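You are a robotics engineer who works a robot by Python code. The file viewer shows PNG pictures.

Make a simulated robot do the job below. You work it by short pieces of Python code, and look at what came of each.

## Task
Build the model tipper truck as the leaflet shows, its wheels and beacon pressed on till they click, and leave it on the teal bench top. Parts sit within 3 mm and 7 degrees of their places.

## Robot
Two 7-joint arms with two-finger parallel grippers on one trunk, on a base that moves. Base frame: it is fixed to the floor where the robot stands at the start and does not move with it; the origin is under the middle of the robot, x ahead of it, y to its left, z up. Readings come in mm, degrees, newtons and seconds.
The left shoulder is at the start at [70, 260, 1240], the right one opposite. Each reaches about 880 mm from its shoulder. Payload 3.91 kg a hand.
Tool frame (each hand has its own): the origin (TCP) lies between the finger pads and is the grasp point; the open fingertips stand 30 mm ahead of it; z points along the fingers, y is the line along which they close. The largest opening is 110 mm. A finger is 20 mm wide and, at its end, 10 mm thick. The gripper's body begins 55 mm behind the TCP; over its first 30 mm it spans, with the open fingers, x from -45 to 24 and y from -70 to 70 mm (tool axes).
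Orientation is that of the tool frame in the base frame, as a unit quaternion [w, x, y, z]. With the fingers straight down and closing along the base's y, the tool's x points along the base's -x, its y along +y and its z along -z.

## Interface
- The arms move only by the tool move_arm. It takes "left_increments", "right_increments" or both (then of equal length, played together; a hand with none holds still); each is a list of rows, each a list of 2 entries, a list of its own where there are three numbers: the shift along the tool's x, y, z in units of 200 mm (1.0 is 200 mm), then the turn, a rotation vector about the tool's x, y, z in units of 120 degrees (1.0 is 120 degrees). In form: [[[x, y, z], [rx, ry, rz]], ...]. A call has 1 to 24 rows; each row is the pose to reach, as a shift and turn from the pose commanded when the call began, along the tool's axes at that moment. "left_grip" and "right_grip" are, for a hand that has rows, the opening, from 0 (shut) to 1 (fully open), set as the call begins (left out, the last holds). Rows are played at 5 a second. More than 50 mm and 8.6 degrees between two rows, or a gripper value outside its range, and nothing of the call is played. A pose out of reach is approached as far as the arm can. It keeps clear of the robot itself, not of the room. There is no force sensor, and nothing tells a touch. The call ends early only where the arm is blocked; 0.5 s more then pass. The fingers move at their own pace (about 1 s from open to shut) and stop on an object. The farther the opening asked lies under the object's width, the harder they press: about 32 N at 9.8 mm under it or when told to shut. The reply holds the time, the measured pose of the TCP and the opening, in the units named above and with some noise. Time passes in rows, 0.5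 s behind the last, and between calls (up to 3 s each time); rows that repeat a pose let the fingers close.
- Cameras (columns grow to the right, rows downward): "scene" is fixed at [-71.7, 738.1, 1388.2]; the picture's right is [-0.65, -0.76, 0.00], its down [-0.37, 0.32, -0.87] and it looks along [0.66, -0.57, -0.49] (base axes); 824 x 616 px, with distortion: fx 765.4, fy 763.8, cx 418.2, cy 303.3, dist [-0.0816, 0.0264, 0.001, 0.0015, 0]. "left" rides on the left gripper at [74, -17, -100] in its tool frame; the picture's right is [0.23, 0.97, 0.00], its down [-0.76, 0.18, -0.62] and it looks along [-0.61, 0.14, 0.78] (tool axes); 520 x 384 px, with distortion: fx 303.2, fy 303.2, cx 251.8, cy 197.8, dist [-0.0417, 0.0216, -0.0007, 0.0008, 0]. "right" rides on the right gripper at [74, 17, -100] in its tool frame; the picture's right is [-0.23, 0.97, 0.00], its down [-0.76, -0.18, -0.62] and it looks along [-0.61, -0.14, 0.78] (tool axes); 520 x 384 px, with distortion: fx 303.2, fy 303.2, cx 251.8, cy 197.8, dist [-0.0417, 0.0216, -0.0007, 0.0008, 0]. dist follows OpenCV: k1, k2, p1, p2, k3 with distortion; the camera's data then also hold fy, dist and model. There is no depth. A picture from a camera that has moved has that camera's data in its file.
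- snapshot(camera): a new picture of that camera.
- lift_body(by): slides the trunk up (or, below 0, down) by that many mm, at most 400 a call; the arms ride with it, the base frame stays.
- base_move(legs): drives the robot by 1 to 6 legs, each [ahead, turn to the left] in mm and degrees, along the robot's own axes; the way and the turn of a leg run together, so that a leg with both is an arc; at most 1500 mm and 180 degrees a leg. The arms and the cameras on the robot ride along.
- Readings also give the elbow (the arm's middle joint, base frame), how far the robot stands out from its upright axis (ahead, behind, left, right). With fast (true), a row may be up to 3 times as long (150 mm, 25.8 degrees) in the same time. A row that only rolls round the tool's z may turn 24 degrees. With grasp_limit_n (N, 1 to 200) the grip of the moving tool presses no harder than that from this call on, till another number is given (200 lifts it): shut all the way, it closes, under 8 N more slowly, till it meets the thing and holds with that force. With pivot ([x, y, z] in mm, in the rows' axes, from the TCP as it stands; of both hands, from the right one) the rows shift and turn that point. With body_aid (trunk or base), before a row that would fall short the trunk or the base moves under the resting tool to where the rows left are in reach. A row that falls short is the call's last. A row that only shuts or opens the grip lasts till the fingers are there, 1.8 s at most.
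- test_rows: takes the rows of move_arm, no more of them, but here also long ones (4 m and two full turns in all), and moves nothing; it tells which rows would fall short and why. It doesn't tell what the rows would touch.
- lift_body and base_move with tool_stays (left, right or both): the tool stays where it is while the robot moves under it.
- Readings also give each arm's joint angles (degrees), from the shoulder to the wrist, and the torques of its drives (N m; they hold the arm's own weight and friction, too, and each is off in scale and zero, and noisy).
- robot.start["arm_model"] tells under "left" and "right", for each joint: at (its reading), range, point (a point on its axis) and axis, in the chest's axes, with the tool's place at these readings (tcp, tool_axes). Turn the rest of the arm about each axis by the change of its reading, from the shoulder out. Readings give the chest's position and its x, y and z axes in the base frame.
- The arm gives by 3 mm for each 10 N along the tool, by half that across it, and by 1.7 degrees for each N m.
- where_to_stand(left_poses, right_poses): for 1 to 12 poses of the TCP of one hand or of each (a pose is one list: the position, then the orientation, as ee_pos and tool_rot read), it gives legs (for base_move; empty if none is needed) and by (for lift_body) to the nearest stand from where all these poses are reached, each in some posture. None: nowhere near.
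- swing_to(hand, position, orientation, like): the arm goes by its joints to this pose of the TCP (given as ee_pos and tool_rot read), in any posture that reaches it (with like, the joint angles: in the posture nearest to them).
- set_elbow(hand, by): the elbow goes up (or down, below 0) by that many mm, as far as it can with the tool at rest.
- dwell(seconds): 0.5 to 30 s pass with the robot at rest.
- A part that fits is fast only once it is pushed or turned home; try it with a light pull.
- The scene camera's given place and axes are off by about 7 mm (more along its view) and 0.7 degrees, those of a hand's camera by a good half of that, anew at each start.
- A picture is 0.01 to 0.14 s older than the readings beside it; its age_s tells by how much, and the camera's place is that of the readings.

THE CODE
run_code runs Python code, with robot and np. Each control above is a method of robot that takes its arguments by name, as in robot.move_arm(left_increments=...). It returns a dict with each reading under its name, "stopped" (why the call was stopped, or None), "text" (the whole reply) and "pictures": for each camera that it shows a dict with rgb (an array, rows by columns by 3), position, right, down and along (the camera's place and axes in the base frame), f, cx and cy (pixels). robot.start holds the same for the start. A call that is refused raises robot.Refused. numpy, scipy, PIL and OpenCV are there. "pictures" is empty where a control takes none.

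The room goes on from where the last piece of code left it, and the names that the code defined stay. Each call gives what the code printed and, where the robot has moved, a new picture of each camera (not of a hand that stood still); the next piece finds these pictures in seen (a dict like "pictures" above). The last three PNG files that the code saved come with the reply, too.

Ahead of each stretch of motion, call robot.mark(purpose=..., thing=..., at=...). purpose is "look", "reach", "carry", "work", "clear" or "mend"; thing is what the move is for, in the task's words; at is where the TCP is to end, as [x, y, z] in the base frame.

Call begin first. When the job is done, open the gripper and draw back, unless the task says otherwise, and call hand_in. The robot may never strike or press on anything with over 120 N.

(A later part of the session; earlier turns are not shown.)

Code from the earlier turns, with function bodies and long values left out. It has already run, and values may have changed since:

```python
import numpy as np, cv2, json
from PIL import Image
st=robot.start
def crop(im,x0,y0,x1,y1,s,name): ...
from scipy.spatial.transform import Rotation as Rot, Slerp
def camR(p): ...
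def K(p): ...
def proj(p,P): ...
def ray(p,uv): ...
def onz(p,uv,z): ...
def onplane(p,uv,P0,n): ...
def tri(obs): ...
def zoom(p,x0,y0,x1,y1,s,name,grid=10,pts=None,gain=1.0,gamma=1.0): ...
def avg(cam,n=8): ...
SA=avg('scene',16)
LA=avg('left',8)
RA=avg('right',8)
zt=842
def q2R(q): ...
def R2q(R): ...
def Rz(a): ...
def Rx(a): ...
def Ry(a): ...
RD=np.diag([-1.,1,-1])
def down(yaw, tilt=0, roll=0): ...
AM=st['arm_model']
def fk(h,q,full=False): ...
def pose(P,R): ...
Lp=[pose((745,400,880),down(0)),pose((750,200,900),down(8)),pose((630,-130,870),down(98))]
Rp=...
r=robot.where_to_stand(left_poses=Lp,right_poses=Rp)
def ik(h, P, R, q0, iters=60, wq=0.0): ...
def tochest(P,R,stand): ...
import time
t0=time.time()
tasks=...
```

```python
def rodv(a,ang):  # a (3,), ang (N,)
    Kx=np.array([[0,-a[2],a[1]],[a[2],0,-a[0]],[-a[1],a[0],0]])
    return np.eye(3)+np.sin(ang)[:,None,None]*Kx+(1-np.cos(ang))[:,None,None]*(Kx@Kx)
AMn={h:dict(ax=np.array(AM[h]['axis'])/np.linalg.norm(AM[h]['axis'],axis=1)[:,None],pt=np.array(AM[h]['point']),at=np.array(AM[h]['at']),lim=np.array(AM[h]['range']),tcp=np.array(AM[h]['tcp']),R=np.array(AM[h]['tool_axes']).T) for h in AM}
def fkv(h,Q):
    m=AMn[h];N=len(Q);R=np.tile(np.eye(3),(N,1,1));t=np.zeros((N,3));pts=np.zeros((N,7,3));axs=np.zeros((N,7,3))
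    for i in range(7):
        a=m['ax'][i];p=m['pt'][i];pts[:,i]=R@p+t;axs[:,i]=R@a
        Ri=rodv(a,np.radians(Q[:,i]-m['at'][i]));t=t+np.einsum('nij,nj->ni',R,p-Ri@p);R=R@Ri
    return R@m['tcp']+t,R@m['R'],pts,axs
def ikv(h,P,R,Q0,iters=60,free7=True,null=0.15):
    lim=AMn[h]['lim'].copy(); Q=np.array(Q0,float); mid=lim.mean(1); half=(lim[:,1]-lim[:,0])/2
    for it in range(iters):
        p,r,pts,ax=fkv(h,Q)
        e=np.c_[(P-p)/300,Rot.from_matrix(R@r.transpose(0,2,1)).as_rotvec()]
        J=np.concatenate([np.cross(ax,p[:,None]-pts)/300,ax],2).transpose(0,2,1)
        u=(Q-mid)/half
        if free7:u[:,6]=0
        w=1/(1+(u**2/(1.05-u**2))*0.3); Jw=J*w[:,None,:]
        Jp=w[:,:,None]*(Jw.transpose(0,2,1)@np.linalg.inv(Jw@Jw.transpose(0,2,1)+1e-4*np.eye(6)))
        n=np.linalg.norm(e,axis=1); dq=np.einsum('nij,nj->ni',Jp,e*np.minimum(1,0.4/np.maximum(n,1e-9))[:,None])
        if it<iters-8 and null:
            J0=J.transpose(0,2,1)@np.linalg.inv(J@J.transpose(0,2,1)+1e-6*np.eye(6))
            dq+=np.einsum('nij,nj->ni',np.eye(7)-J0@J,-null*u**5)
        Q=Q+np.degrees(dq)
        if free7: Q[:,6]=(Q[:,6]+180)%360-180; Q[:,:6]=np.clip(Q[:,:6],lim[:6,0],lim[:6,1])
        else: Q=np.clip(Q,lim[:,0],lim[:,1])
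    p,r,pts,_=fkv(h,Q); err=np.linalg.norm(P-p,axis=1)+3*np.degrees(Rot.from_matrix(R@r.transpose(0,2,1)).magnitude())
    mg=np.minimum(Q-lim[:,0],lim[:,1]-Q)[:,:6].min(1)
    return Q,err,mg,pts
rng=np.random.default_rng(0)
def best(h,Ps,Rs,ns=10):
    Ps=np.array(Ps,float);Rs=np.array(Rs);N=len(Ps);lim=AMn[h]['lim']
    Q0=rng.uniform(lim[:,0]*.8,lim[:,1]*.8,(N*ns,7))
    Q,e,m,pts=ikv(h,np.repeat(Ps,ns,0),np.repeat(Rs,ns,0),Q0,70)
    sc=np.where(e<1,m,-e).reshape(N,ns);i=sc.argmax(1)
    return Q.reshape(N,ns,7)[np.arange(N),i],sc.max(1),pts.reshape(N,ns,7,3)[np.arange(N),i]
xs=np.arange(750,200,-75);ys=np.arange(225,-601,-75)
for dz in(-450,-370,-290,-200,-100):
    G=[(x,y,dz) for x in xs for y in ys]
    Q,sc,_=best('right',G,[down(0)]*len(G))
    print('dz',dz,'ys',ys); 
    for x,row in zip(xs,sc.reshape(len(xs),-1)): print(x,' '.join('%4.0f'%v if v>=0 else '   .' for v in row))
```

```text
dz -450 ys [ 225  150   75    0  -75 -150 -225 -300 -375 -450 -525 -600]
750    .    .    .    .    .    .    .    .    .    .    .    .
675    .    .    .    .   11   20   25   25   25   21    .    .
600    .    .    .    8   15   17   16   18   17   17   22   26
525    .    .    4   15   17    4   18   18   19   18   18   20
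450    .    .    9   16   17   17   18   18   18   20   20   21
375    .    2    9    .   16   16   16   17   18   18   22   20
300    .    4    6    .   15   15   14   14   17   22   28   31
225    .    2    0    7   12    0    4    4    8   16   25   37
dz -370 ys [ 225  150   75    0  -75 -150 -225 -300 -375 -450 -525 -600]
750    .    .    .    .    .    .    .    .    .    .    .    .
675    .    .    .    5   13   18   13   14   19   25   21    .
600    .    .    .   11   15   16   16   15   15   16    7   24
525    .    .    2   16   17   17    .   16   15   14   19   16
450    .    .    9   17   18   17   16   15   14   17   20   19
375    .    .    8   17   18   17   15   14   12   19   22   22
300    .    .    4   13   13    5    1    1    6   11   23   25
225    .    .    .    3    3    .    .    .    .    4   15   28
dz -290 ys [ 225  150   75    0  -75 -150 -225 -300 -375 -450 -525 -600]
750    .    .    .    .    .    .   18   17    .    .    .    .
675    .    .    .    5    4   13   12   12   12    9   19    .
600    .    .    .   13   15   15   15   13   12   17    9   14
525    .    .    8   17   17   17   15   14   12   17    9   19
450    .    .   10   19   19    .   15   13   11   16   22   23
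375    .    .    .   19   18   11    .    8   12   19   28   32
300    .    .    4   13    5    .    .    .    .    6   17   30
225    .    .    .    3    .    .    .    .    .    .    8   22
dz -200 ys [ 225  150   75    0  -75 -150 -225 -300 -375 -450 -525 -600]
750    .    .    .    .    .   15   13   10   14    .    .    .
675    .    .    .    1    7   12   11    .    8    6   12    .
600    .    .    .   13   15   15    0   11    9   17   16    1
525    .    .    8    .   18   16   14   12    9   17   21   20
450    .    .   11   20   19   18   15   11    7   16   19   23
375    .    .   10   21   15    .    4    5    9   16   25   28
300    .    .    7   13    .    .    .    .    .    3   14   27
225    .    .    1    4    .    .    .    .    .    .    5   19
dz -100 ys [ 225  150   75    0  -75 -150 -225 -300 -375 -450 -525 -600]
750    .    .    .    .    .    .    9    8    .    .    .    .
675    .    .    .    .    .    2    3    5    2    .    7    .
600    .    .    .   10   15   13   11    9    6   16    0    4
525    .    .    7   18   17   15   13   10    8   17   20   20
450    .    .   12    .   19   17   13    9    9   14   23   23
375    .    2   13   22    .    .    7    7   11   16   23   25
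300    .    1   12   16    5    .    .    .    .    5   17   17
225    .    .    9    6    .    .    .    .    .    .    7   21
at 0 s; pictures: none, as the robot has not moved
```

```python
RT=dict(ch=(630,-130,875),C=(735,-363,872),D=(763,-560,872),bump=(865,-260,900),cab=(622,-357,905),exh=(898,-450,930),bea=(537,-217,872),pin=(907,-505,930),tg=(883,-375,905))
LT=dict(A=(508,95,872),B=(661,63,872),bon=(745,400,880),tip=(750,200,900))
stands=[(x,y,hd,z) for (x,y,hd) in[(200,0,0),(230,0,0),(260,0,0),(230,-25,-12),(230,-60,0),(230,-60,8)] for z in(1239,1320)]
for s in stands:
    o=[]
    for h,T in(('right',RT),('left',LT)):
        PR=[tochest(np.array(P)+[0,0,dz],down(0),s) for P in T.values() for dz in(0,90)]
        Q,sc,_=best(h,[a for a,b in PR],[b for a,b in PR],14)
        o+=['%s %d/%d'%(n,a,b) for n,(a,b) in zip(T,sc.reshape(-1,2))]
    print(s,' | '.join(o))
print(onz(SA,[(823,615),(823,480)],0),onz(SA,[(823,615)],300),onz(SA,[(823,615)],842))
```

```text
(200, 0, 0, 1239) ch -115/18 | C 15/11 | D 15/7 | bump 12/11 | cab 12/10 | exh 19/11 | bea 7/-55 | pin -3/16 | tg 16/12 | A 11/3 | B 17/18 | bon 14/10 | tip 16/15
(200, 0, 0, 1320) ch 17/17 | C 17/14 | D 23/16 | bump 22/12 | cab 15/11 | exh 21/19 | bea 15/6 | pin -51/9 | tg 27/15 | A 15/10 | B 16/17 | bon 18/13 | tip 16/16
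(230, 0, 0, 1239) ch 17/17 | C 14/11 | D 17/19 | bump 14/12 | cab 11/11 | exh 14/13 | bea 2/-109 | pin 18/13 | tg 14/14 | A 6/-10 | B 17/19 | bon 13/10 | tip 16/15
(230, 0, 0, 1320) ch 16/17 | C 18/14 | D 17/17 | bump 16/3 | cab 15/11 | exh 22/15 | bea 14/1 | pin 21/18 | tg 21/13 | A 14/5 | B 16/17 | bon 17/13 | tip 17/16
(260, 0, 0, 1239) ch 17/11 | C 14/11 | D 19/20 | bump 14/13 | cab 10/5 | exh 14/14 | bea -20/-153 | pin 15/14 | tg 14/14 | A 2/-49 | B 17/19 | bon 13/9 | tip 16/15
(260, 0, 0, 1320) ch 16/17 | C 18/14 | D 19/19 | bump 15/14 | cab 14/10 | exh 14/14 | bea 10/-30 | pin 22/15 | tg 15/14 | A 12/1 | B -8/-122 | bon 17/13 | tip 17/16
(230, -25, -12, 1239) ch 17/19 | C 16/14 | D 15/10 | bump 13/14 | cab 15/0 | exh 21/15 | bea 13/5 | pin -23/-5 | tg 18/1 | A -40/-225 | B 16/14 | bon 21/23 | tip 13/11
(230, -25, -12, 1320) ch 16/17 | C 17/16 | D 25/13 | bump 15/14 | cab 16/15 | exh -20/19 | bea 15/12 | pin -150/-23 | tg 20/18 | A -2/-52 | B 16/-144 | bon 20/21 | tip 16/13
(230, -60, 0, 1239) ch 17/19 | C 15/13 | D 18/20 | bump 14/13 | cab 13/8 | exh 12/12 | bea 5/-22 | pin 18/4 | tg 12/11 | A 0/-220 | B 17/18 | bon 18/17 | tip 15/14
(230, -60, 0, 1320) ch 16/17 | C 18/15 | D 19/19 | bump 14/14 | cab 15/13 | exh 23/12 | bea 14/4 | pin 23/16 | tg 18/12 | A 13/-1 | B 17/17 | bon 18/18 | tip 17/15
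(230, -60, 8, 1239) ch 17/14 | C 13/10 | D 20/21 | bump 14/2 | cab 7/2 | exh 15/16 | bea -7/-96 | pin 14/15 | tg 12/15 | A 7/-5 | B 17/19 | bon 14/11 | tip 16/-69
(230, -60, 8, 1320) ch 16/17 | C 18/13 | D 20/19 | bump 16/14 | cab 14/7 | exh 15/16 | bea 11/-16 | pin 19/14 | tg 17/15 | A 14/6 | B 16/17 | bon 16/14 | tip 16/16
[[  172.59  -644.27     0.  ]
 [  369.65 -1076.31     0.  ]] [ 119.79 -345.53  300.  ] [ 24.42 194.19 842.  ]
at 0 s; pictures: none, as the robot has not moved
```

```python
LOG=[]; V={'S0':SA,'L0':LA,'R0':RA}
def keep(r,tag=''):
    global last
    last=r; LOG.append((tag,{k:v for k,v in r.items() if k not in('pictures',)})); return r
keep(st,'start')
def grab(name,cam,n=4):
    p=avg(cam,n); p['cam']=cam; p['rd']={k:v for k,v in last.items() if k not in('pictures','text')}; V[name]=p; return p
for k,c in(('S0','scene'),('L0','left'),('R0','right')): V[k]['cam']=c; V[k]['rd']=LOG[0][1]
robot.mark(purpose='reach',thing='the truck parts on the bench',at=[668,-451,1199])
r=keep(robot.lift_body(by=70),'lift'); print(r['text'])
grab('L1','left');grab('R1','right')
r=keep(robot.base_move(legs=[[225,0]]),'base'); print(r['text'])
grab('L2','left');grab('R2','right');grab('S2','scene')
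for k in('L1','R1','L2','R2'): print(k,V[k]['position'],V[k]['along'])
```

```text
clock: 1.5
left_ee_pos: [453.9, 47.4, 1228.5]
left_tool_rot: [-0.001, 0.0, 1.0, 0.0]
left_grip_width: 110.1
left_joint angles: [125.2, 7.8, -102.1, 104.6, -73.9, 31.9, -172.4]
left_joint torques: [14.12, 4.74, 5.02, -4.3, -0.14, -0.06, -0.01]
left_elbow: [382.7, 282.6, 1523.3]
right_ee_pos: [442.9, -451.3, 1197.7]
right_tool_rot: [0.0, 0.0, 1.0, 0.0]
right_grip_width: 110.1
right_joint angles: [-27.4, 133.2, 21.9, 112.4, -62.5, 29.5, 138.5]
right_joint torques: [14.69, 12.62, 7.47, -4.72, -0.07, 0.05, -0.08]
right_elbow: [223.7, -528.0, 1533.6]
trunk travel left (down, up): [-820.0, 120.0]
robot x, y, heading: [-0.0, 0.5, -0.2]
stands out: [502.0, 284.0, 345.0, 612.0]
chest position: [0.2, -0.6, 1308.7]
chest axes: [[1.0, 0.0, -0.0005], [0.0, 1.0, 0.0002], [0.0005, -0.0002, 1.0]]
clock: 3.8
left_ee_pos: [676.6, 46.3, 1228.5]
left_tool_rot: [0.0, 0.001, 1.0, 0.0]
left_grip_width: 110.1
left_joint angles: [125.2, 7.8, -102.1, 104.4, -74.0, 32.0, -172.5]
left_joint torques: [13.76, 4.25, 4.85, -4.13, -0.02, -0.2, 0.07]
left_elbow: [606.2, 278.7, 1524.8]
right_ee_pos: [663.9, -453.3, 1198.7]
right_tool_rot: [0.001, 0.001, 1.0, 0.0]
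right_grip_width: 110.1
right_joint angles: [-27.3, 133.2, 21.9, 112.4, -62.5, 29.6, 138.5]
right_joint torques: [14.12, 12.55, 7.42, -4.55, 0.0, -0.08, -0.02]
right_elbow: [438.7, -527.1, 1534.6]
trunk travel left (down, up): [-820.0, 120.0]
robot x, y, heading: [219.6, -1.0, -0.3]
stands out: [501.0, 284.0, 344.0, 612.0]
chest position: [222.5, 0.1, 1310.4]
chest axes: [[1.0, -0.0015, 0.0005], [0.0015, 1.0, 0.0002], [-0.0005, -0.0002, 1.0]]
L1 [ 381.9   30.  1329.7] [ 0.61  0.14 -0.78]
R1 [ 370.9 -434.3 1298.7] [ 0.61 -0.14 -0.78]
L2 [ 603.1   30.5 1331.1] [ 0.61  0.14 -0.78]
R2 [ 591.5 -435.8 1299.8] [ 0.61 -0.14 -0.78]
at 4 s; pictures: scene, right, left
```

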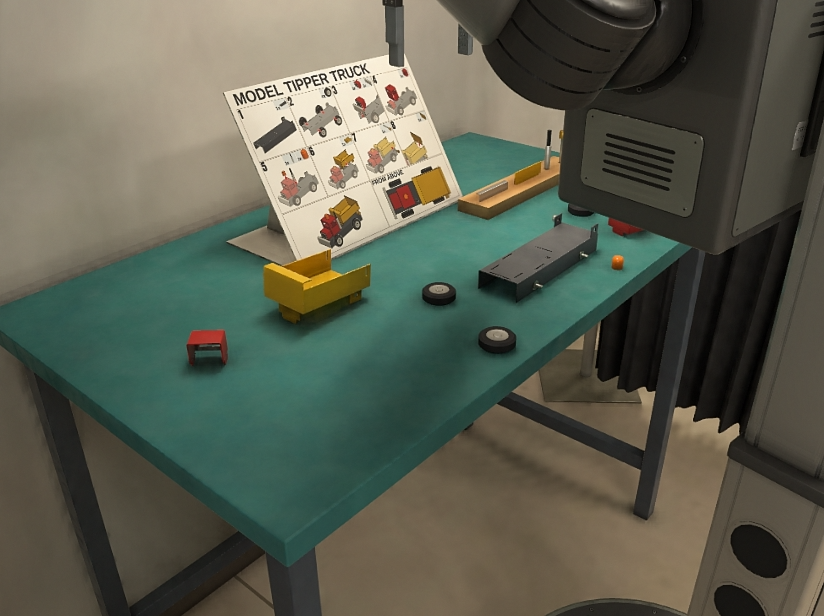

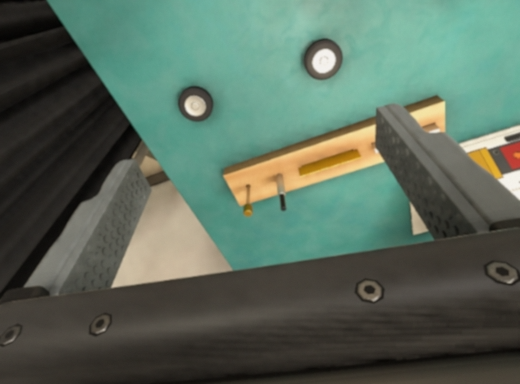

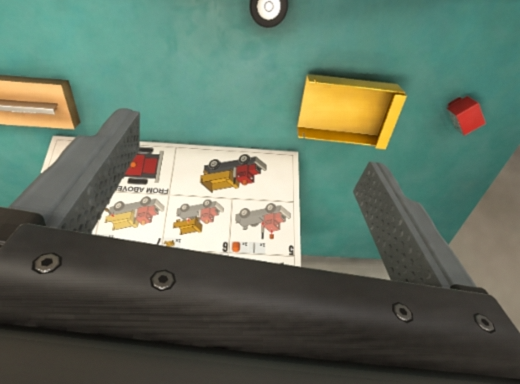

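```python
L2,R2,L1,R1,S2=[V[k] for k in('L2','R2','L1','R1','S2')]
zoom(L2,0,0,320,280,4,'a.png',20)
zoom(L2,280,50,500,170,6,'b.png',20)
zoom(R2,160,20,520,250,4,'c.png',20)
```

```text
at 4 s; pictures: a.png, b.png, c.png
```

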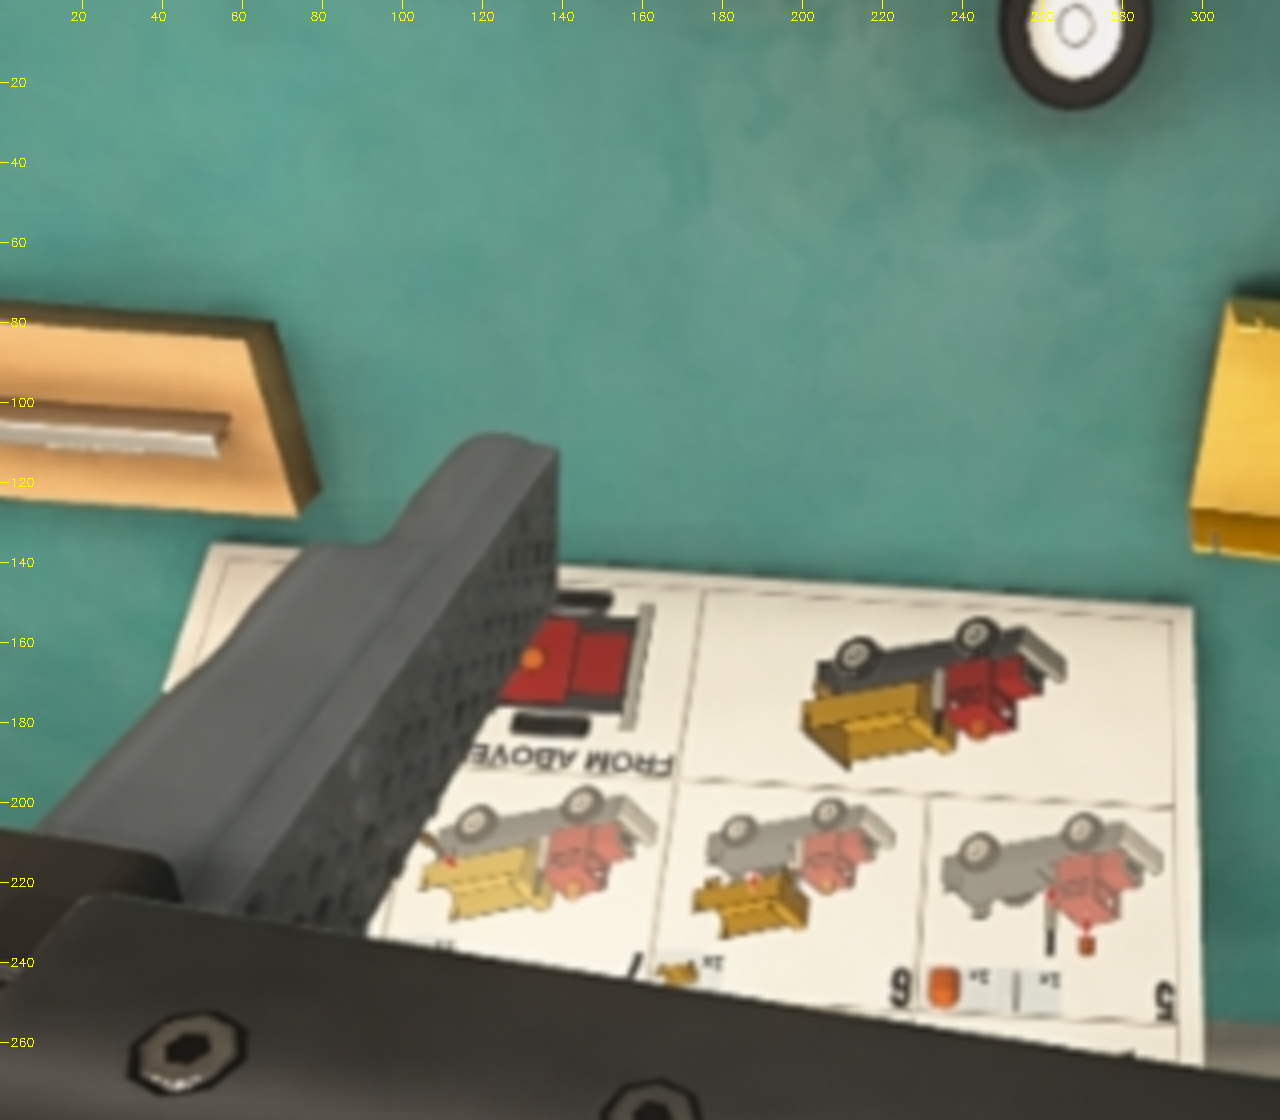

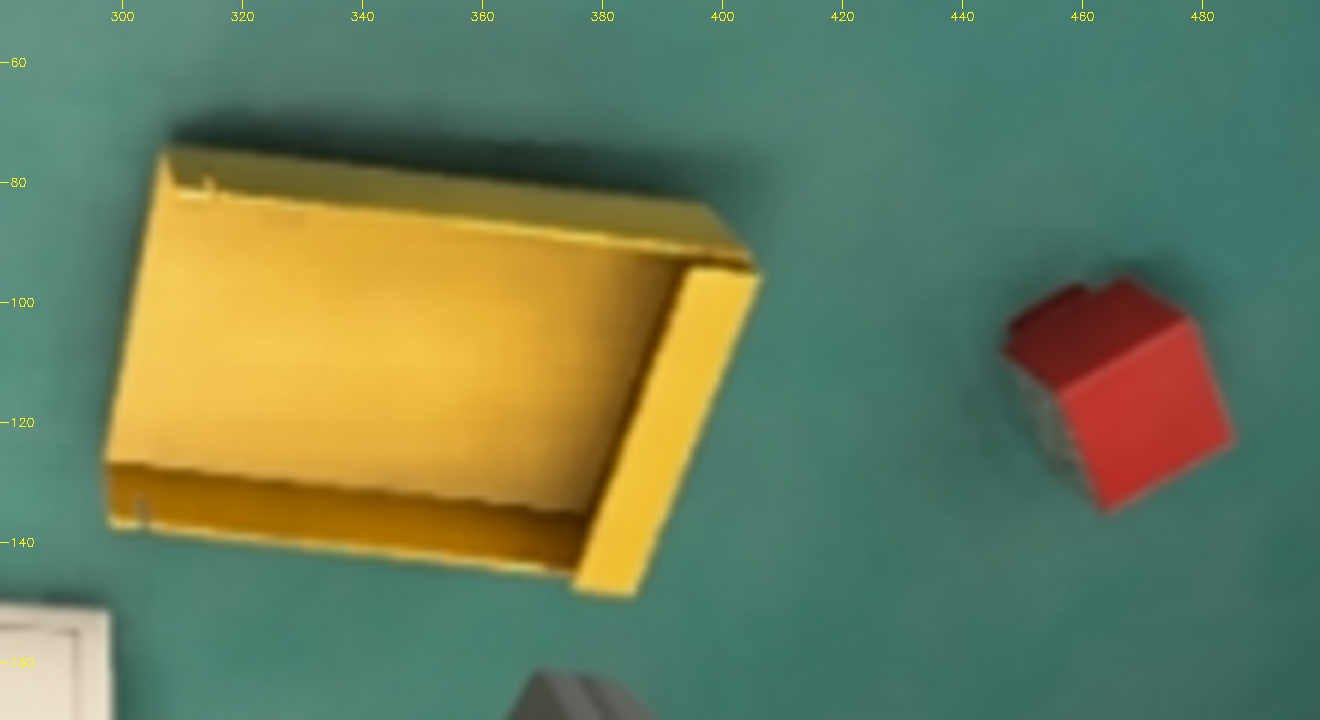

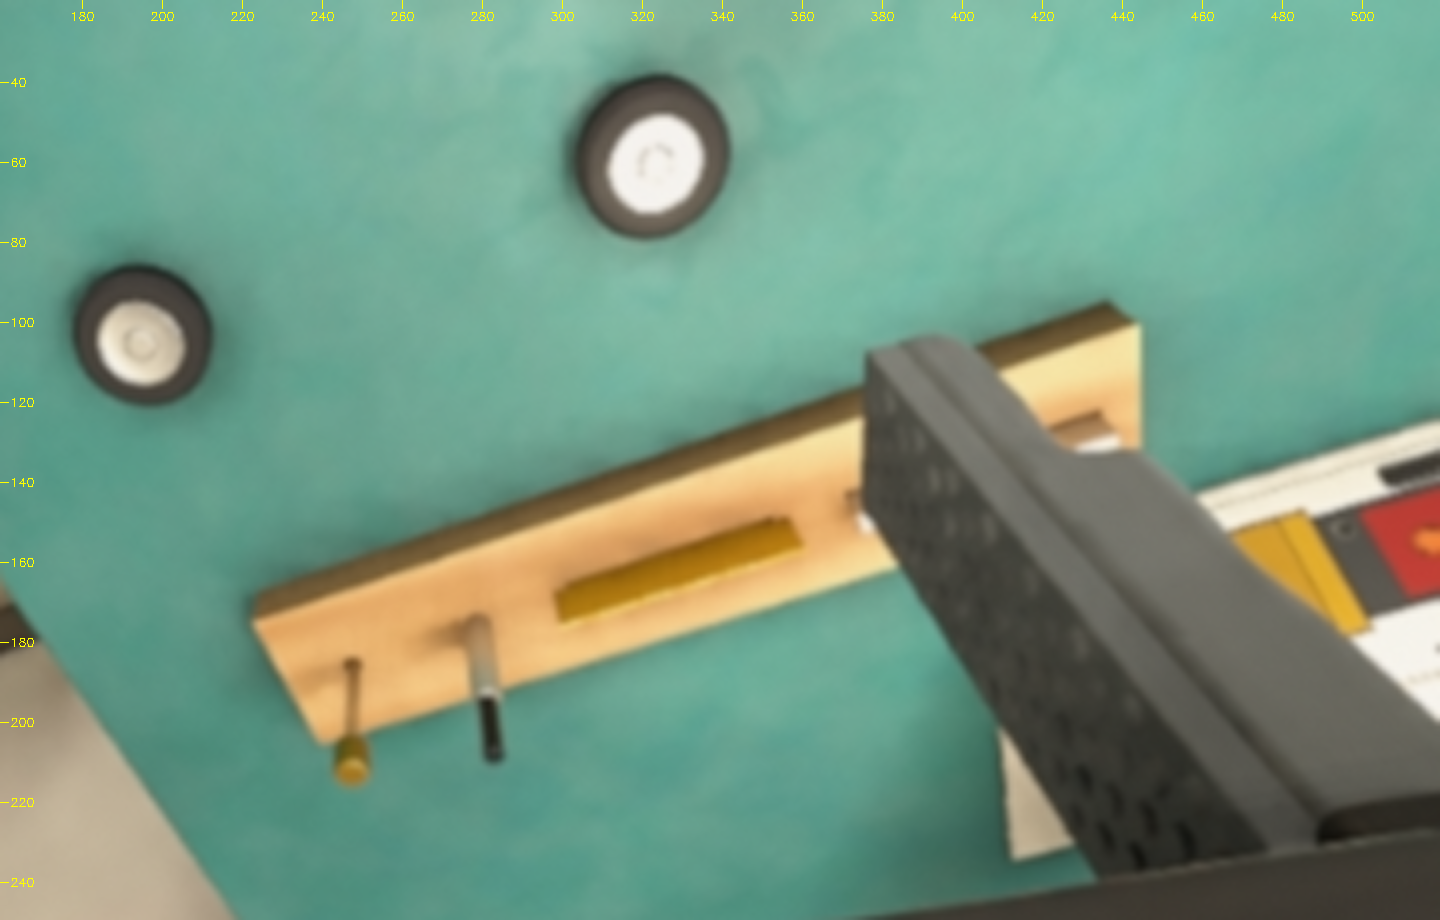

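```python
def meas(h,r=None):
    r=r or last; return np.array(r[h+'_ee_pos'],float),q2R(r[h+'_tool_rot'])
CMD={h:meas(h) for h in('left','right')}
CMD['left']=(np.array([676.2,46.8,1228.6]),CMD['left'][1]); CMD['right']=(np.array([664.6,-452.6,1198.4]),CMD['right'][1])
def ang(Ra,Rb): return np.degrees(Rot.from_matrix(Ra.T@Rb).magnitude())
def dense(start,wps,blend=0.35):
    # polyline of poses with rounded corners -> dense samples
    Ps=[start[0]]+[np.array(w[0],float) for w in wps]; Rs=[start[1]]+[w[1] for w in wps]
    def lerp(a,b,t): return (a[0]*(1-t)+b[0]*t, a[1]@Rot.from_rotvec(Rot.from_matrix(a[1].T@b[1]).as_rotvec()*t).as_matrix())
    N=list(zip(Ps,Rs)); out=[N[0]]; cur=N[0]
    for i in range(1,len(N)):
        if i<len(N)-1:
            bl=wps[i-1][2] if len(wps[i-1])>2 else 40.
            la=max(np.linalg.norm(N[i][0]-N[i-1][0]),1e-6); lb=max(np.linalg.norm(N[i+1][0]-N[i][0]),1e-6)
            a=lerp(N[i],N[i-1],min(.5,bl/la)); b=lerp(N[i],N[i+1],min(.5,bl/lb))
            out+=[lerp(cur,a,t) for t in np.linspace(0,1,41)[1:]]
            out+=[lerp(lerp(a,N[i],t),lerp(N[i],b,t),t) for t in np.linspace(0,1,21)[1:]]; cur=b
        else: out+=[lerp(cur,N[i],t) for t in np.linspace(0,1,41)[1:]]
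    return out,lerp
def path(start,wps,v=42.,w=8.0,n=None,ease=True):
    D,lerp=dense(start,wps)
    s=np.r_[0,np.cumsum([max(np.linalg.norm(b[0]-a[0])/v,ang(a[1],b[1])/w,1e-9) for a,b in zip(D[:-1],D[1:])])]
    n0=int(np.ceil(s[-1]-1e-6))
    if n is None: n=max(1,n0+(1 if ease and n0>1 else 0))
    sp=np.ones(n)
    if ease and n>n0 and n>2: sp[0]=.55; sp[-1]=.45
    ts=np.cumsum(sp)/sp.sum()*s[-1]; out=[]
    for t in ts:
        i=min(np.searchsorted(s,t,side='right')-1,len(D)-2); out.append(lerp(D[i],D[i+1],min(1,(t-s[i])/(s[i+1]-s[i]))))
    return out
def rows(start,poses):
    P0,R0=start
    return [[(R0.T@(P-P0)/200).tolist(),(Rot.from_matrix(R0.T@R).as_rotvec()/np.radians(120)).tolist()] for P,R in poses]
def plan(left=None,right=None,v=42.,w=8.,n=None):
    W={h:x for h,x in(('left',left),('right',right)) if x is not None}
    if n is None: n=max(len(path(CMD[h],x,v,w)) for h,x in W.items())
    return {h:path(CMD[h],x,v,w,n) for h,x in W.items()}
def test(left=None,right=None,**k):
    pl=plan(left,right,**k); n=len(next(iter(pl.values())))
    if n>24: pl=plan(left,right,n=24)
    r=robot.test_rows(**{h+'_increments':rows(CMD[h],p) for h,p in pl.items()}); print(n,'rows:',r['text']); return r
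def report(r,hs):
    for h in hs:
        P,R=meas(h,r); c=CMD[h]
        print(h,'pos',P,'err(tool)',c[1].T@(P-c[0]),'rot',np.degrees(Rot.from_matrix(c[1].T@R).as_rotvec()),'grip',r[h+'_grip_width'],'q',r[h+'_joint angles'])
    print('t',r['clock'],'stopped',r['stopped'],'chest',r['chest position'])
def play(pl,lg=None,rg=None,tag='',quiet=False,**kw):
    n=len(next(iter(pl.values()))); k=int(np.ceil(n/24)); edges=np.linspace(0,n,k+1).round().astype(int)
    for a,b in zip(edges[:-1],edges[1:]):
        args={h+'_increments':rows(CMD[h],p[a:b]) for h,p in pl.items()}
        if lg is not None: args['left_grip']=lg/110.
        if rg is not None: args['right_grip']=rg/110.
        r=robot.move_arm(**args,**kw)
        for h,p in pl.items(): CMD[h]=p[b-1]
        r['cmd']={h:CMD[h] for h in CMD}; keep(r,tag)
        if r['stopped'] or 'short' in r['text']: print('!!',r['text']); break
    if not quiet: report(r,pl.keys())
    return r
def go(left=None,right=None,lg=None,rg=None,v=42.,w=8.,n=None,tag='',**kw): return play(plan(left,right,v,w,n),lg,rg,tag,**kw)
MOUNT={'left':(np.array([74.,-17,-100]),np.array([[0.2274,0.9738,0],[-0.7619,0.1782,-0.6226],[-0.6064,0.1413,0.7825]])),
       'right':(np.array([74.,17,-100]),np.array([[-0.2274,0.9738,0],[-0.7619,-0.1782,-0.6226],[-0.6064,-0.1413,0.7825]]))}
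def virt(h,P,R):
    p=dict(V['L0' if h=='left' else 'R0']); t,M=MOUNT[h]; A=M@R.T
    p.update(position=np.array(P)+R@t,right=A[0],down=A[1],along=A[2]); return p
bl=onz(L2,(297.5,151.5),844); br=onz(L2,(51.8,135.5),844); print(bl,br,np.linalg.norm(bl-br))
u=(br-bl)/np.linalg.norm(br-bl)
tl=onplane(SA,(223,92.5),bl,u); tr=onplane(SA,(403.5,51.5),br,u); print(tl,tr,np.linalg.norm(tl-bl))
LEAF=np.array([tl,tr,br,bl])
for P,yaw,tilt in[((790,-120,1060),8,40),((800,-120,1080),15,35),((800,-100,1050),20,45)]:
    p=virt('right',P,down(yaw,tilt)); print(proj(p,LEAF).round(0).tolist(),p['position'])
    test(right=[(P,down(yaw,tilt))])
```

```text
[855.88 175.71 844.  ] [ 923.37 -262.26  844.  ] 443.1336884078158
[1009.23  199.33 1108.08] [1097.93 -235.36 1101.43] 306.2843485380209
[[552.0, 235.0], [182.0, 283.0], [87.0, 37.0], [603.0, -125.0]] [ 667.85 -120.   1089.04]
11 rows: right hand would fall short: row 8, 9, 10, 11 (row 8: joint 1, 2, 7 at its end (1 is at the shoulder); short by 17.0 mm and 2.0 degrees; another posture of the arm reaches the last pose; with body_aid the robot looks for a place from which the rows are in reach)
[[511.0, 244.0], [150.0, 290.0], [71.0, 23.0], [529.0, -60.0]] [ 681.65 -134.11 1119.47]
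11 rows: right hand would fall short: row 9, 10, 11 (row 9: joint 1, 2 at its end (1 is at the shoulder); short by 39.0 mm and 4.0 degrees; another posture of the arm reaches the last pose; with body_aid the robot looks for a place from which the rows are in reach)
[[457.0, 234.0], [113.0, 285.0], [-14.0, -7.0], [510.0, -70.0]] [ 678.57 -126.11 1068.38]
11 rows: right hand would fall short: row 8, 9, 10, 11 (row 8: joint 1, 2 at its end (1 is at the shoulder); short by 10.0 mm and 1.0 degrees; another posture of the arm reaches the last pose; with body_aid the robot looks for a place from which the rows are in reach)
at 4 s; pictures: scene
```

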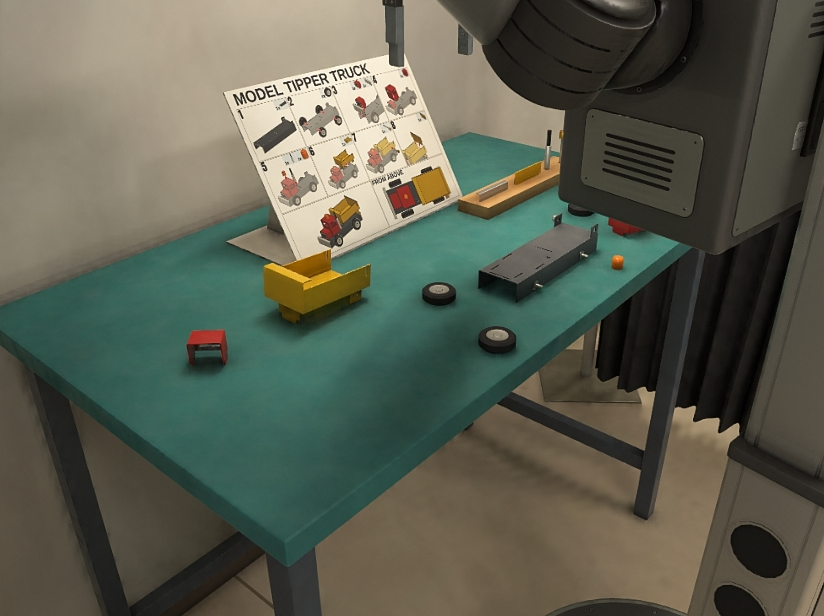

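```python
STAND=(221.8,-0.5,-0.05,1309.3)
def sols(h,P,R,ns=60,show=True,stand=None):
    Pc,Rc=tochest(P,R,stand or STAND); lim=AMn[h]['lim']
    Q,e,m,pts=ikv(h,np.tile(Pc,(ns,1)),np.tile(Rc,(ns,1,1)),rng.uniform(lim[:,0]*.9,lim[:,1]*.9,(ns,7)),120,null=.3)
    ok=np.where(e<1)[0]; ok=ok[np.argsort(-m[ok])]; out=[]
    for i in ok:
        if all(np.abs(Q[i,:6]-Q[j,:6]).max()>25 for j in out): out.append(i)
    if show:
        for i in out[:4]: print('    ',Q[i].round(0),'m %.0f'%m[i],'elbow',(pts[i,3]+[STAND[0],STAND[1],STAND[3]]).round(0))
    return Q[out]
def vpose(h,yaw,roll):   # down pose with that yaw, then leaned about base x: roll>0 points the fingers to +y
    return Rx(roll)@down(yaw)
for n,h,P,R in[('leaf','right',(790,-120,1060),down(8,40)),('ch98','right',(630,-130,875),down(98)),('hold45','right',(700,-40,980),vpose('right',180,45)),('set','right',(700,-10,875),down(180)),
  ('C','right',(735,-363,872),down(180)),('D','right',(763,-560,872),down(180)),('cab','right',(622,-357,905),down(10)),('bea','right',(537,-217,872),down(180)),('pin','right',(907,-505,930),down(180)),('bump','right',(865,-260,900),down(98)),
  ('pinin','right',(800,-60,905),vpose('right',180,60)),
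  ('A','left',(508,95,872),down(180)),('B','left',(661,63,872),down(180)),('press','left',(700,30,980),vpose('left',180,-45)),('bon','left',(745,400,880),down(150)),('tip','left',(750,200,900),down(98))]:
    print(n); sols(h,P,R)
```

```text
leaf
     [ 100.   20. -112.  116.  -67.  -39.  176.] m 17 elbow [ 654. -360. 1364.]
     [  31.    8.  -36.  118.   21. -104.   10.] m 11 elbow [ 506. -293.  998.]
ch98
     [  80.   17. -114.  109.  -67.  -18.   83.] m 17 elbow [ 655. -343. 1234.]
hold45
     [ 66.  33. -81. 105. -49.  -2. -28.] m 35 elbow [ 599. -439. 1176.]
set
     [  80.   -2. -111.   81.  -68.   -7.   -7.] m 16 elbow [ 661. -221. 1232.]
     [  23.   -9.  -39.   88.   20. -113. -160.] m 2 elbow [ 461. -182.  979.]
C
     [  77.   44. -104.   87.  -66.   -8.  -47.] m 18 elbow [ 575. -502. 1235.]
     [ 84. -17. 117.  88.  61.  -5.  19.] m 6 elbow [ 658. -175. 1256.]
     [  19.    7.    7.   94.    9. -114.  162.] m 1 elbow [ 445. -309.  966.]
D
     [ 73.  50. -99.  51. -67.   5. -86.] m 17 elbow [ 548. -528. 1229.]
     [ 78.  13. 110.  50.  69.   2.  24.] m 15 elbow [ 642. -376. 1221.]
     [  32.   18.   31.   66.  -12. -103.  156.] m 12 elbow [ 504. -394. 1025.]
     [  32.   19.   23.   66.   13. -103.  138.] m 12 elbow [ 503. -396. 1025.]
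cab
     [  80.   55. -108.  117.  -69.  -17.  140.] m 15 elbow [ 528. -553. 1258.]
     [ 91. -19. 126. 118.  58. -15. 166.] m 4 elbow [ 658. -163. 1298.]
bea
     [  76.   30. -118.  130.  -69.  -31.    7.] m 14 elbow [ 621. -425. 1215.]
pin
     [ 64.  20.   9.  19.  -1. -84. 159.] m 17 elbow [ 624. -392. 1181.]
bump
     [  81.   16. -108.   48.  -69.    7.   26.] m 15 elbow [ 657. -339. 1244.]
     [  40.    1.   -4.   65.   12. -105. -107.] m 10 elbow [ 559. -262. 1040.]
     [  41.   -1.    7.   64.  -20. -105.  -83.] m 10 elbow [ 561. -258. 1042.]
     [ 82. -17. 110.  49.  68.   9. 137.] m 6 elbow [ 658. -180. 1248.]
pinin
     [ 57.  25. -77.  66. -43.  25. -56.] m 41 elbow [ 594. -395. 1124.]
A
     [  78.    4. -122.  126.  -69.  -28.   31.] m 15 elbow [ 660.  258. 1217.]
B
     [  80.    7. -113.   97.  -67.  -12.   -1.] m 17 elbow [ 663.  277. 1233.]
press
     [ 66.  32. -81. 105. -49.  -3. -27.] m 35 elbow [ 602.  432. 1175.]
bon
     [  77.   47. -103.   83.  -67.   -6.  -84.] m 17 elbow [ 564.  515. 1241.]
     [ 84. -12. 115.  84.  63.  -3. -13.] m 11 elbow [ 664.  209. 1255.]
     [  22.    8.   13.   90.    7. -114.  129.] m 1 elbow [460. 321. 975.]
tip
     [  84.   24. -110.   89.  -67.   -5. -107.] m 17 elbow [ 646.  388. 1260.]
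at 4 s; pictures: none, as the robot has not moved
```

```python
def preview(h,P,R):
    p=virt(h,P,R); uu,vv=np.meshgrid(np.arange(520),np.arange(384)); n=np.cross(LEAF[1]-LEAF[0],LEAF[3]-LEAF[0]); n/=np.linalg.norm(n)
    X=onplane(p,np.c_[uu.ravel(),vv.ravel()],LEAF[0],n); m=proj(SA,X).reshape(384,520,2).astype(np.float32)
    im=cv2.remap(SA['rgb'],m[...,0],m[...,1],cv2.INTER_LINEAR)
    poly=[[(0,384),(0,212),(78,135),(120,108),(139,112),(139,150),(90,235),(390,283),(353,192),(372,162),(480,285),(520,300),(520,384)]] if h=='left' else [[(0,384),(0,290),(125,160),(148,185),(105,285),(435,238),(376,145),(376,107),(395,103),(520,200),(520,384)]]
    im=np.ascontiguousarray(im.clip(0,255).astype(np.uint8)); cv2.fillPoly(im,np.array(poly,np.int32),(60,60,60)); return im[::-1,::-1]
c=[((830,-95,1085),25,38),((840,-90,1075),25,42),((825,-100,1060),25,42),((850,-80,1085),22,38)]
ims=[preview('right',P,down(y,t)) for P,y,t in c]
Image.fromarray(np.vstack([np.hstack(ims[:2]),np.hstack(ims[2:])])).save('a.png')
for P,y,t in c: print(P); sols('right',P,down(y,t))
```

```text
(830, -95, 1085)
     [ 94.  26. -97. 106. -60. -29. 139.] m 24 elbow [ 646. -396. 1330.]
     [  35.   -4.  -25.  108.   38. -106.  -31.] m 9 elbow [ 532. -220. 1019.]
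(840, -90, 1075)
     [ 88.  27. -93. 105. -58. -35. 134.] m 26 elbow [ 644. -402. 1297.]
     [  33.   -7.  -23.  106.   42. -100.  -38.] m 15 elbow [ 520. -203. 1012.]
(825, -100, 1060)
     [ 86.  29. -92. 108. -58. -37. 134.] m 26 elbow [ 638. -414. 1284.]
     [ 30.  -6. -24. 109.  43. -99. -40.] m 16 elbow [ 504. -211.  998.]
(850, -80, 1085)
     [ 94.  22. -98. 100. -60. -28. 141.] m 24 elbow [ 654. -371. 1331.]
     [  37.   -6.  -26.  103.   36. -103.  -26.] m 12 elbow [ 542. -209. 1028.]
at 4 s; pictures: a.png
```

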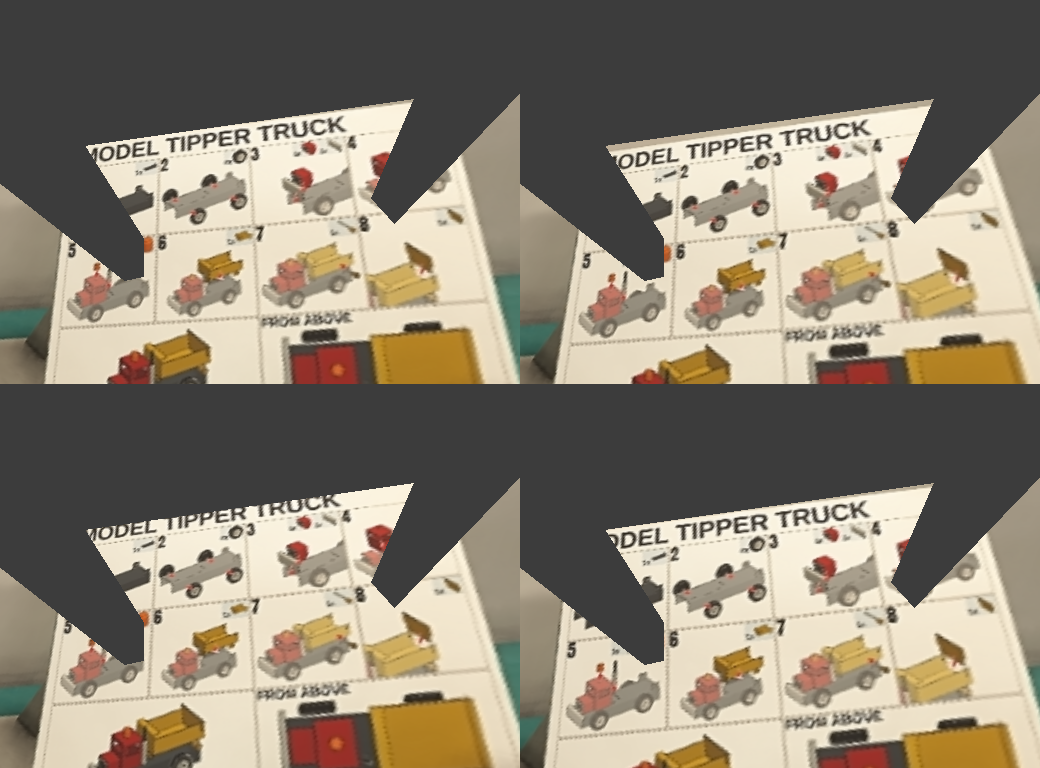

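```python
Pl,Rl=np.array([850,-95,1058.]),down(25,38)
qs=sols('right',Pl,Rl)[0]
q0=np.array(last['right_joint angles']); Q=q0+(qs-q0)*np.linspace(0,1,11)[:,None]
p,r,pts,_=fkv('right',Q); off=np.array([STAND[0],STAND[1],STAND[3]])
for i in range(11): print((p[i]+off).round(0),r[i][:,2],'wrist',(pts[i,5]+off).round(0),'elbow',(pts[i,3]+off).round(0))
for P,y,t in[((850,-95,1058),25,38)]:
    for via in[(700,-480,1050),(760,-450,1000),(650,-400,1080)]:
        test(right=[(via,down(15,10),80),(P,down(y,t))])
```

```text
[ 88.  25. -93. 100. -58. -30. 131.] m 26 elbow [ 646. -395. 1293.]
     [  34.   -8.  -21.  102.   38. -100.  -38.] m 15 elbow [ 523. -198. 1015.]
[ 664. -452. 1199.] [-0.  0. -1.] wrist [ 665. -452. 1389.] elbow [ 440. -528. 1534.]
[ 647. -522. 1188.] [ 0.13  0.04 -0.99] wrist [ 622. -530. 1376.] elbow [ 377. -577. 1501.]
[ 632. -563. 1151.] [ 0.23  0.1  -0.97] wrist [ 587. -582. 1335.] elbow [ 333. -612. 1446.]
[ 630. -570. 1098.] [ 0.3   0.16 -0.94] wrist [ 572. -601. 1276.] elbow [ 314. -633. 1377.]
[ 648. -543. 1042.] [ 0.35  0.24 -0.91] wrist [ 581. -588. 1214.] elbow [ 322. -639. 1307.]
[ 682. -486.  997.] [ 0.37  0.31 -0.88] wrist [ 612. -545. 1164.] elbow [ 358. -629. 1246.]
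[ 726. -408.  973.] [ 0.37  0.37 -0.85] wrist [ 655. -478. 1135.] elbow [ 414. -604. 1204.]
[ 768. -320.  971.] [ 0.37  0.4  -0.84] wrist [ 697. -396. 1131.] elbow [ 481. -566. 1188.]
[ 803. -233.  989.] [ 0.39  0.39 -0.83] wrist [ 728. -306. 1147.] elbow [ 549. -517. 1199.]
[ 829. -156. 1019.] [ 0.45  0.34 -0.83] wrist [ 744. -220. 1176.] elbow [ 607. -459. 1237.]
[ 850.  -94. 1058.] [ 0.56  0.26 -0.79] wrist [ 744. -144. 1208.] elbow [ 646. -395. 1293.]
14 rows: right hand would fall short: row 11, 12, 13, 14 (row 11: joint 1, 2 at its end (1 is at the shoulder); short by 37.0 mm and 2.0 degrees; another posture of the arm reaches the last pose; with body_aid the robot looks for a place from which the rows are in reach)
15 rows: right hand would fall short: row 11, 12, 13, 14, 15 (row 11: joint 1, 2 at its end (1 is at the shoulder); short by 30.0 mm and 2.0 degrees; another posture of the arm reaches the last pose; with body_aid the robot looks for a place from which the rows are in reach)
13 rows: right hand would fall short: row 10, 11, 12, 13 (row 10: joint 1, 2 at its end (1 is at the shoulder); short by 37.0 mm and 3.0 degrees; another posture of the arm reaches the last pose; with body_aid the robot looks for a place from which the rows are in reach)
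at 4 s; pictures: scene
```

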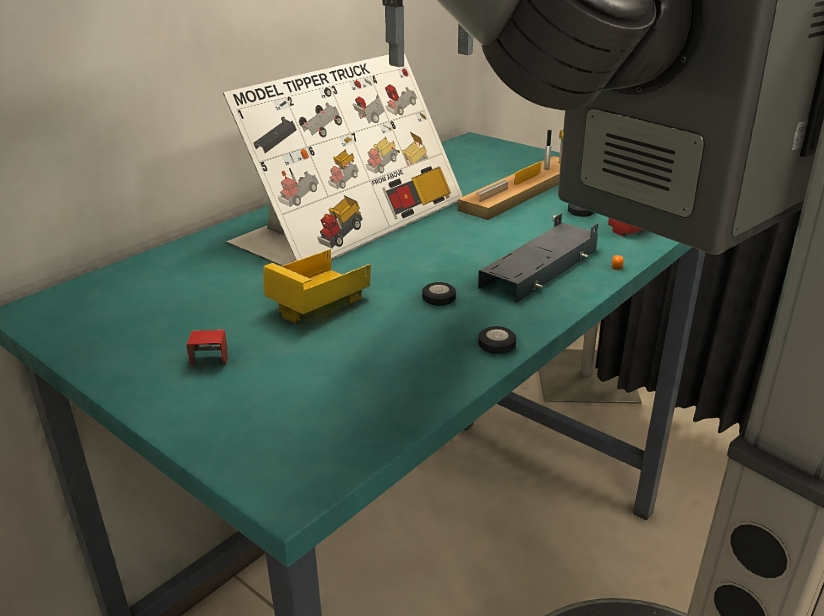

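```python
robot.mark(purpose='look',thing='the leaflet',at=Pl.tolist())
try:
    r=keep(robot.swing_to(hand='right',position=Pl.tolist(),orientation=R2q(Rl),like=qs.tolist()),'swing'); print(r['text'])
    CMD['right']=(Pl.copy(),Rl.copy()); report(r,['right'])
    R3=grab('R3','right',10)
    zoom(R3['rgb'][::-1,::-1],0,110,520,384,3,'a.png',0)
except robot.Refused as e: print('refused',e)
```

```text
clock: 8.2
left_ee_pos: [677.1, 46.3, 1228.3]
left_tool_rot: [0.0, 0.001, 1.0, 0.0]
left_grip_width: 110.1
left_joint angles: [125.5, 7.8, -102.0, 104.3, -74.1, 32.3, -172.7]
left_joint torques: [13.32, 4.37, 4.7, -4.36, -0.03, -0.17, 0.06]
left_elbow: [605.2, 281.8, 1523.3]
right_ee_pos: [849.2, -94.8, 1057.7]
right_tool_rot: [0.317, -0.205, 0.924, 0.068]
right_grip_width: 110.1
right_joint angles: [85.8, 25.3, -89.7, 99.7, -61.4, -31.4, 130.3]
right_joint torques: [23.39, 1.25, 10.32, -0.95, 0.96, -0.39, -0.07]
right_elbow: [647.4, -394.0, 1284.4]
trunk travel left (down, up): [-820.0, 120.0]
robot x, y, heading: [219.5, -1.0, -0.3]
stands out: [679.0, 284.0, 344.0, 456.0]
chest position: [222.3, -0.4, 1307.9]
chest axes: [[1.0, -0.0016, -0.0002], [0.0016, 1.0, 0.0002], [0.0002, -0.0002, 1.0]]
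right pos [ 849.2  -94.8 1057.7] err(tool) [ 0.69  0.52 -0.16] rot [ 0.24  0.18 -0.1 ] grip 110.1 q [85.8, 25.3, -89.7, 99.7, -61.4, -31.4, 130.3]
t 8.2 stopped None chest [222.3, -0.4, 1307.9]
at 8 s; pictures: scene, right, a.png
```

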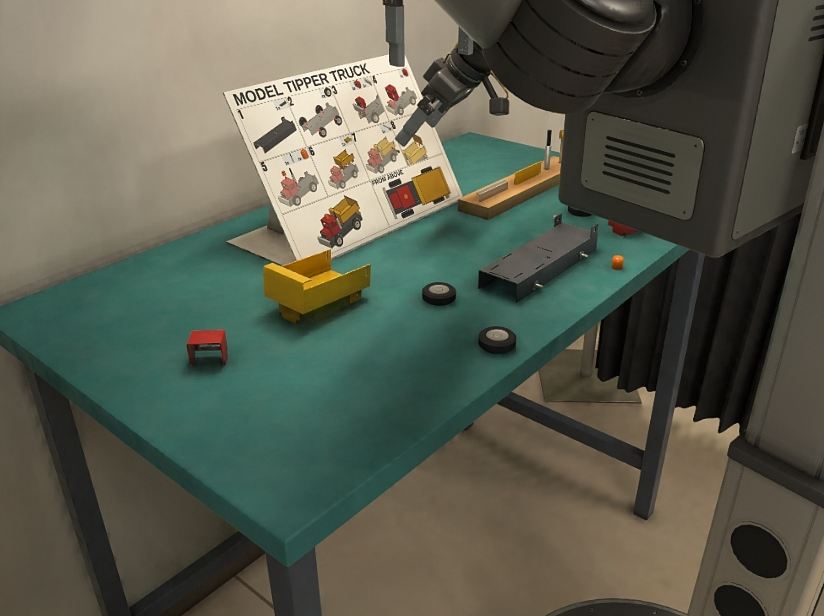

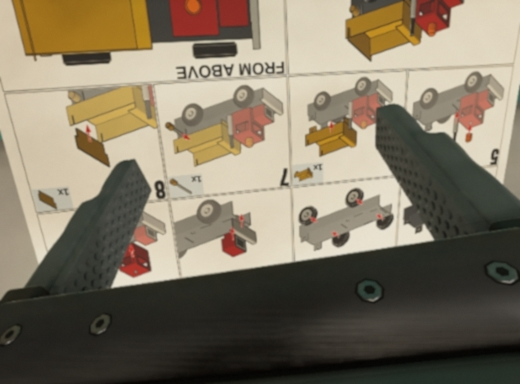

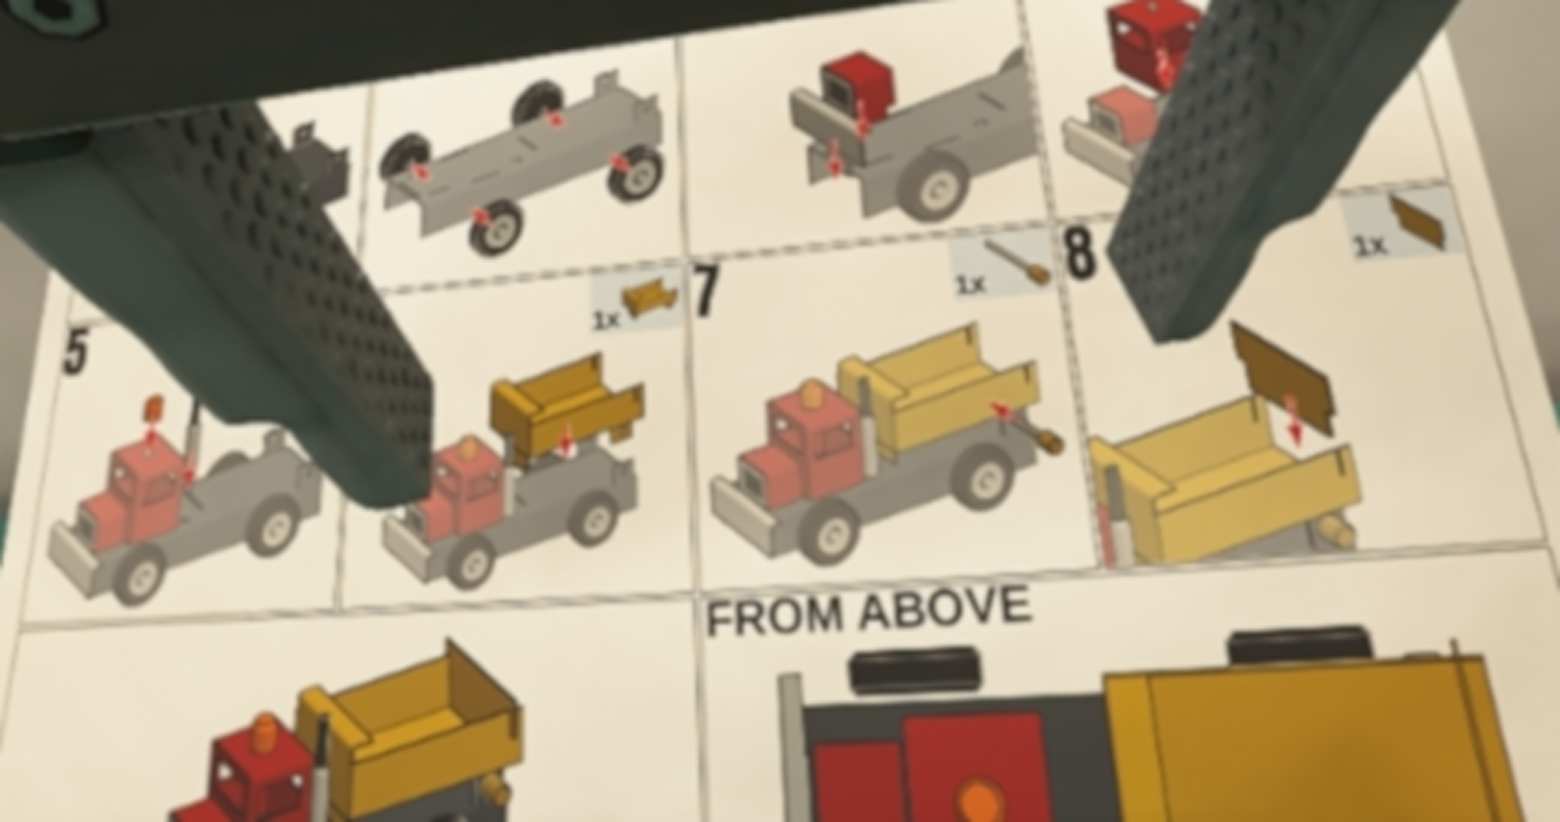

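```python
R3=grab('R3','right',30)
def rl(im,sig,it=25):
    im=np.maximum(im.astype(np.float32),1); e=im.copy()
    for i in range(it):
        e*=cv2.GaussianBlur(im/np.maximum(cv2.GaussianBlur(e,(0,0),sig),1e-3),(0,0),sig)
    return e
sh=rl(R3['rgb'],0.9,25)
nL=np.cross(LEAF[1]-LEAF[0],LEAF[3]-LEAF[0]); nL/=np.linalg.norm(nL)
def rect(p,im,a0,a1,b0,b1,s):
    ex=(LEAF[2]-LEAF[3]);ex/=np.linalg.norm(ex); ey=np.cross(nL,ex); ey*=np.sign(ey@(LEAF[3]-LEAF[0]))
    A,B=np.meshgrid(np.arange(a0,a1,1/s),np.arange(b0,b1,1/s))
    X=LEAF[0]+A[...,None]*ex+B[...,None]*ey; m=proj(p,X.reshape(-1,3)).reshape(*A.shape,2).astype(np.float32)
    return cv2.remap(im,m[...,0],m[...,1],cv2.INTER_CUBIC).clip(0,255).astype(np.uint8)
Image.fromarray(rect(R3,sh,215,335,40,130,10)).save('a.png')
Image.fromarray(rect(R3,sh,215,440,115,265,6)).save('b.png')
Image.fromarray(rect(L2,rl(L2['rgb'],0.6,15),0,330,120,306,4)).save('c.png')
```

```text
at 8 s; pictures: a.png, b.png, c.png
```

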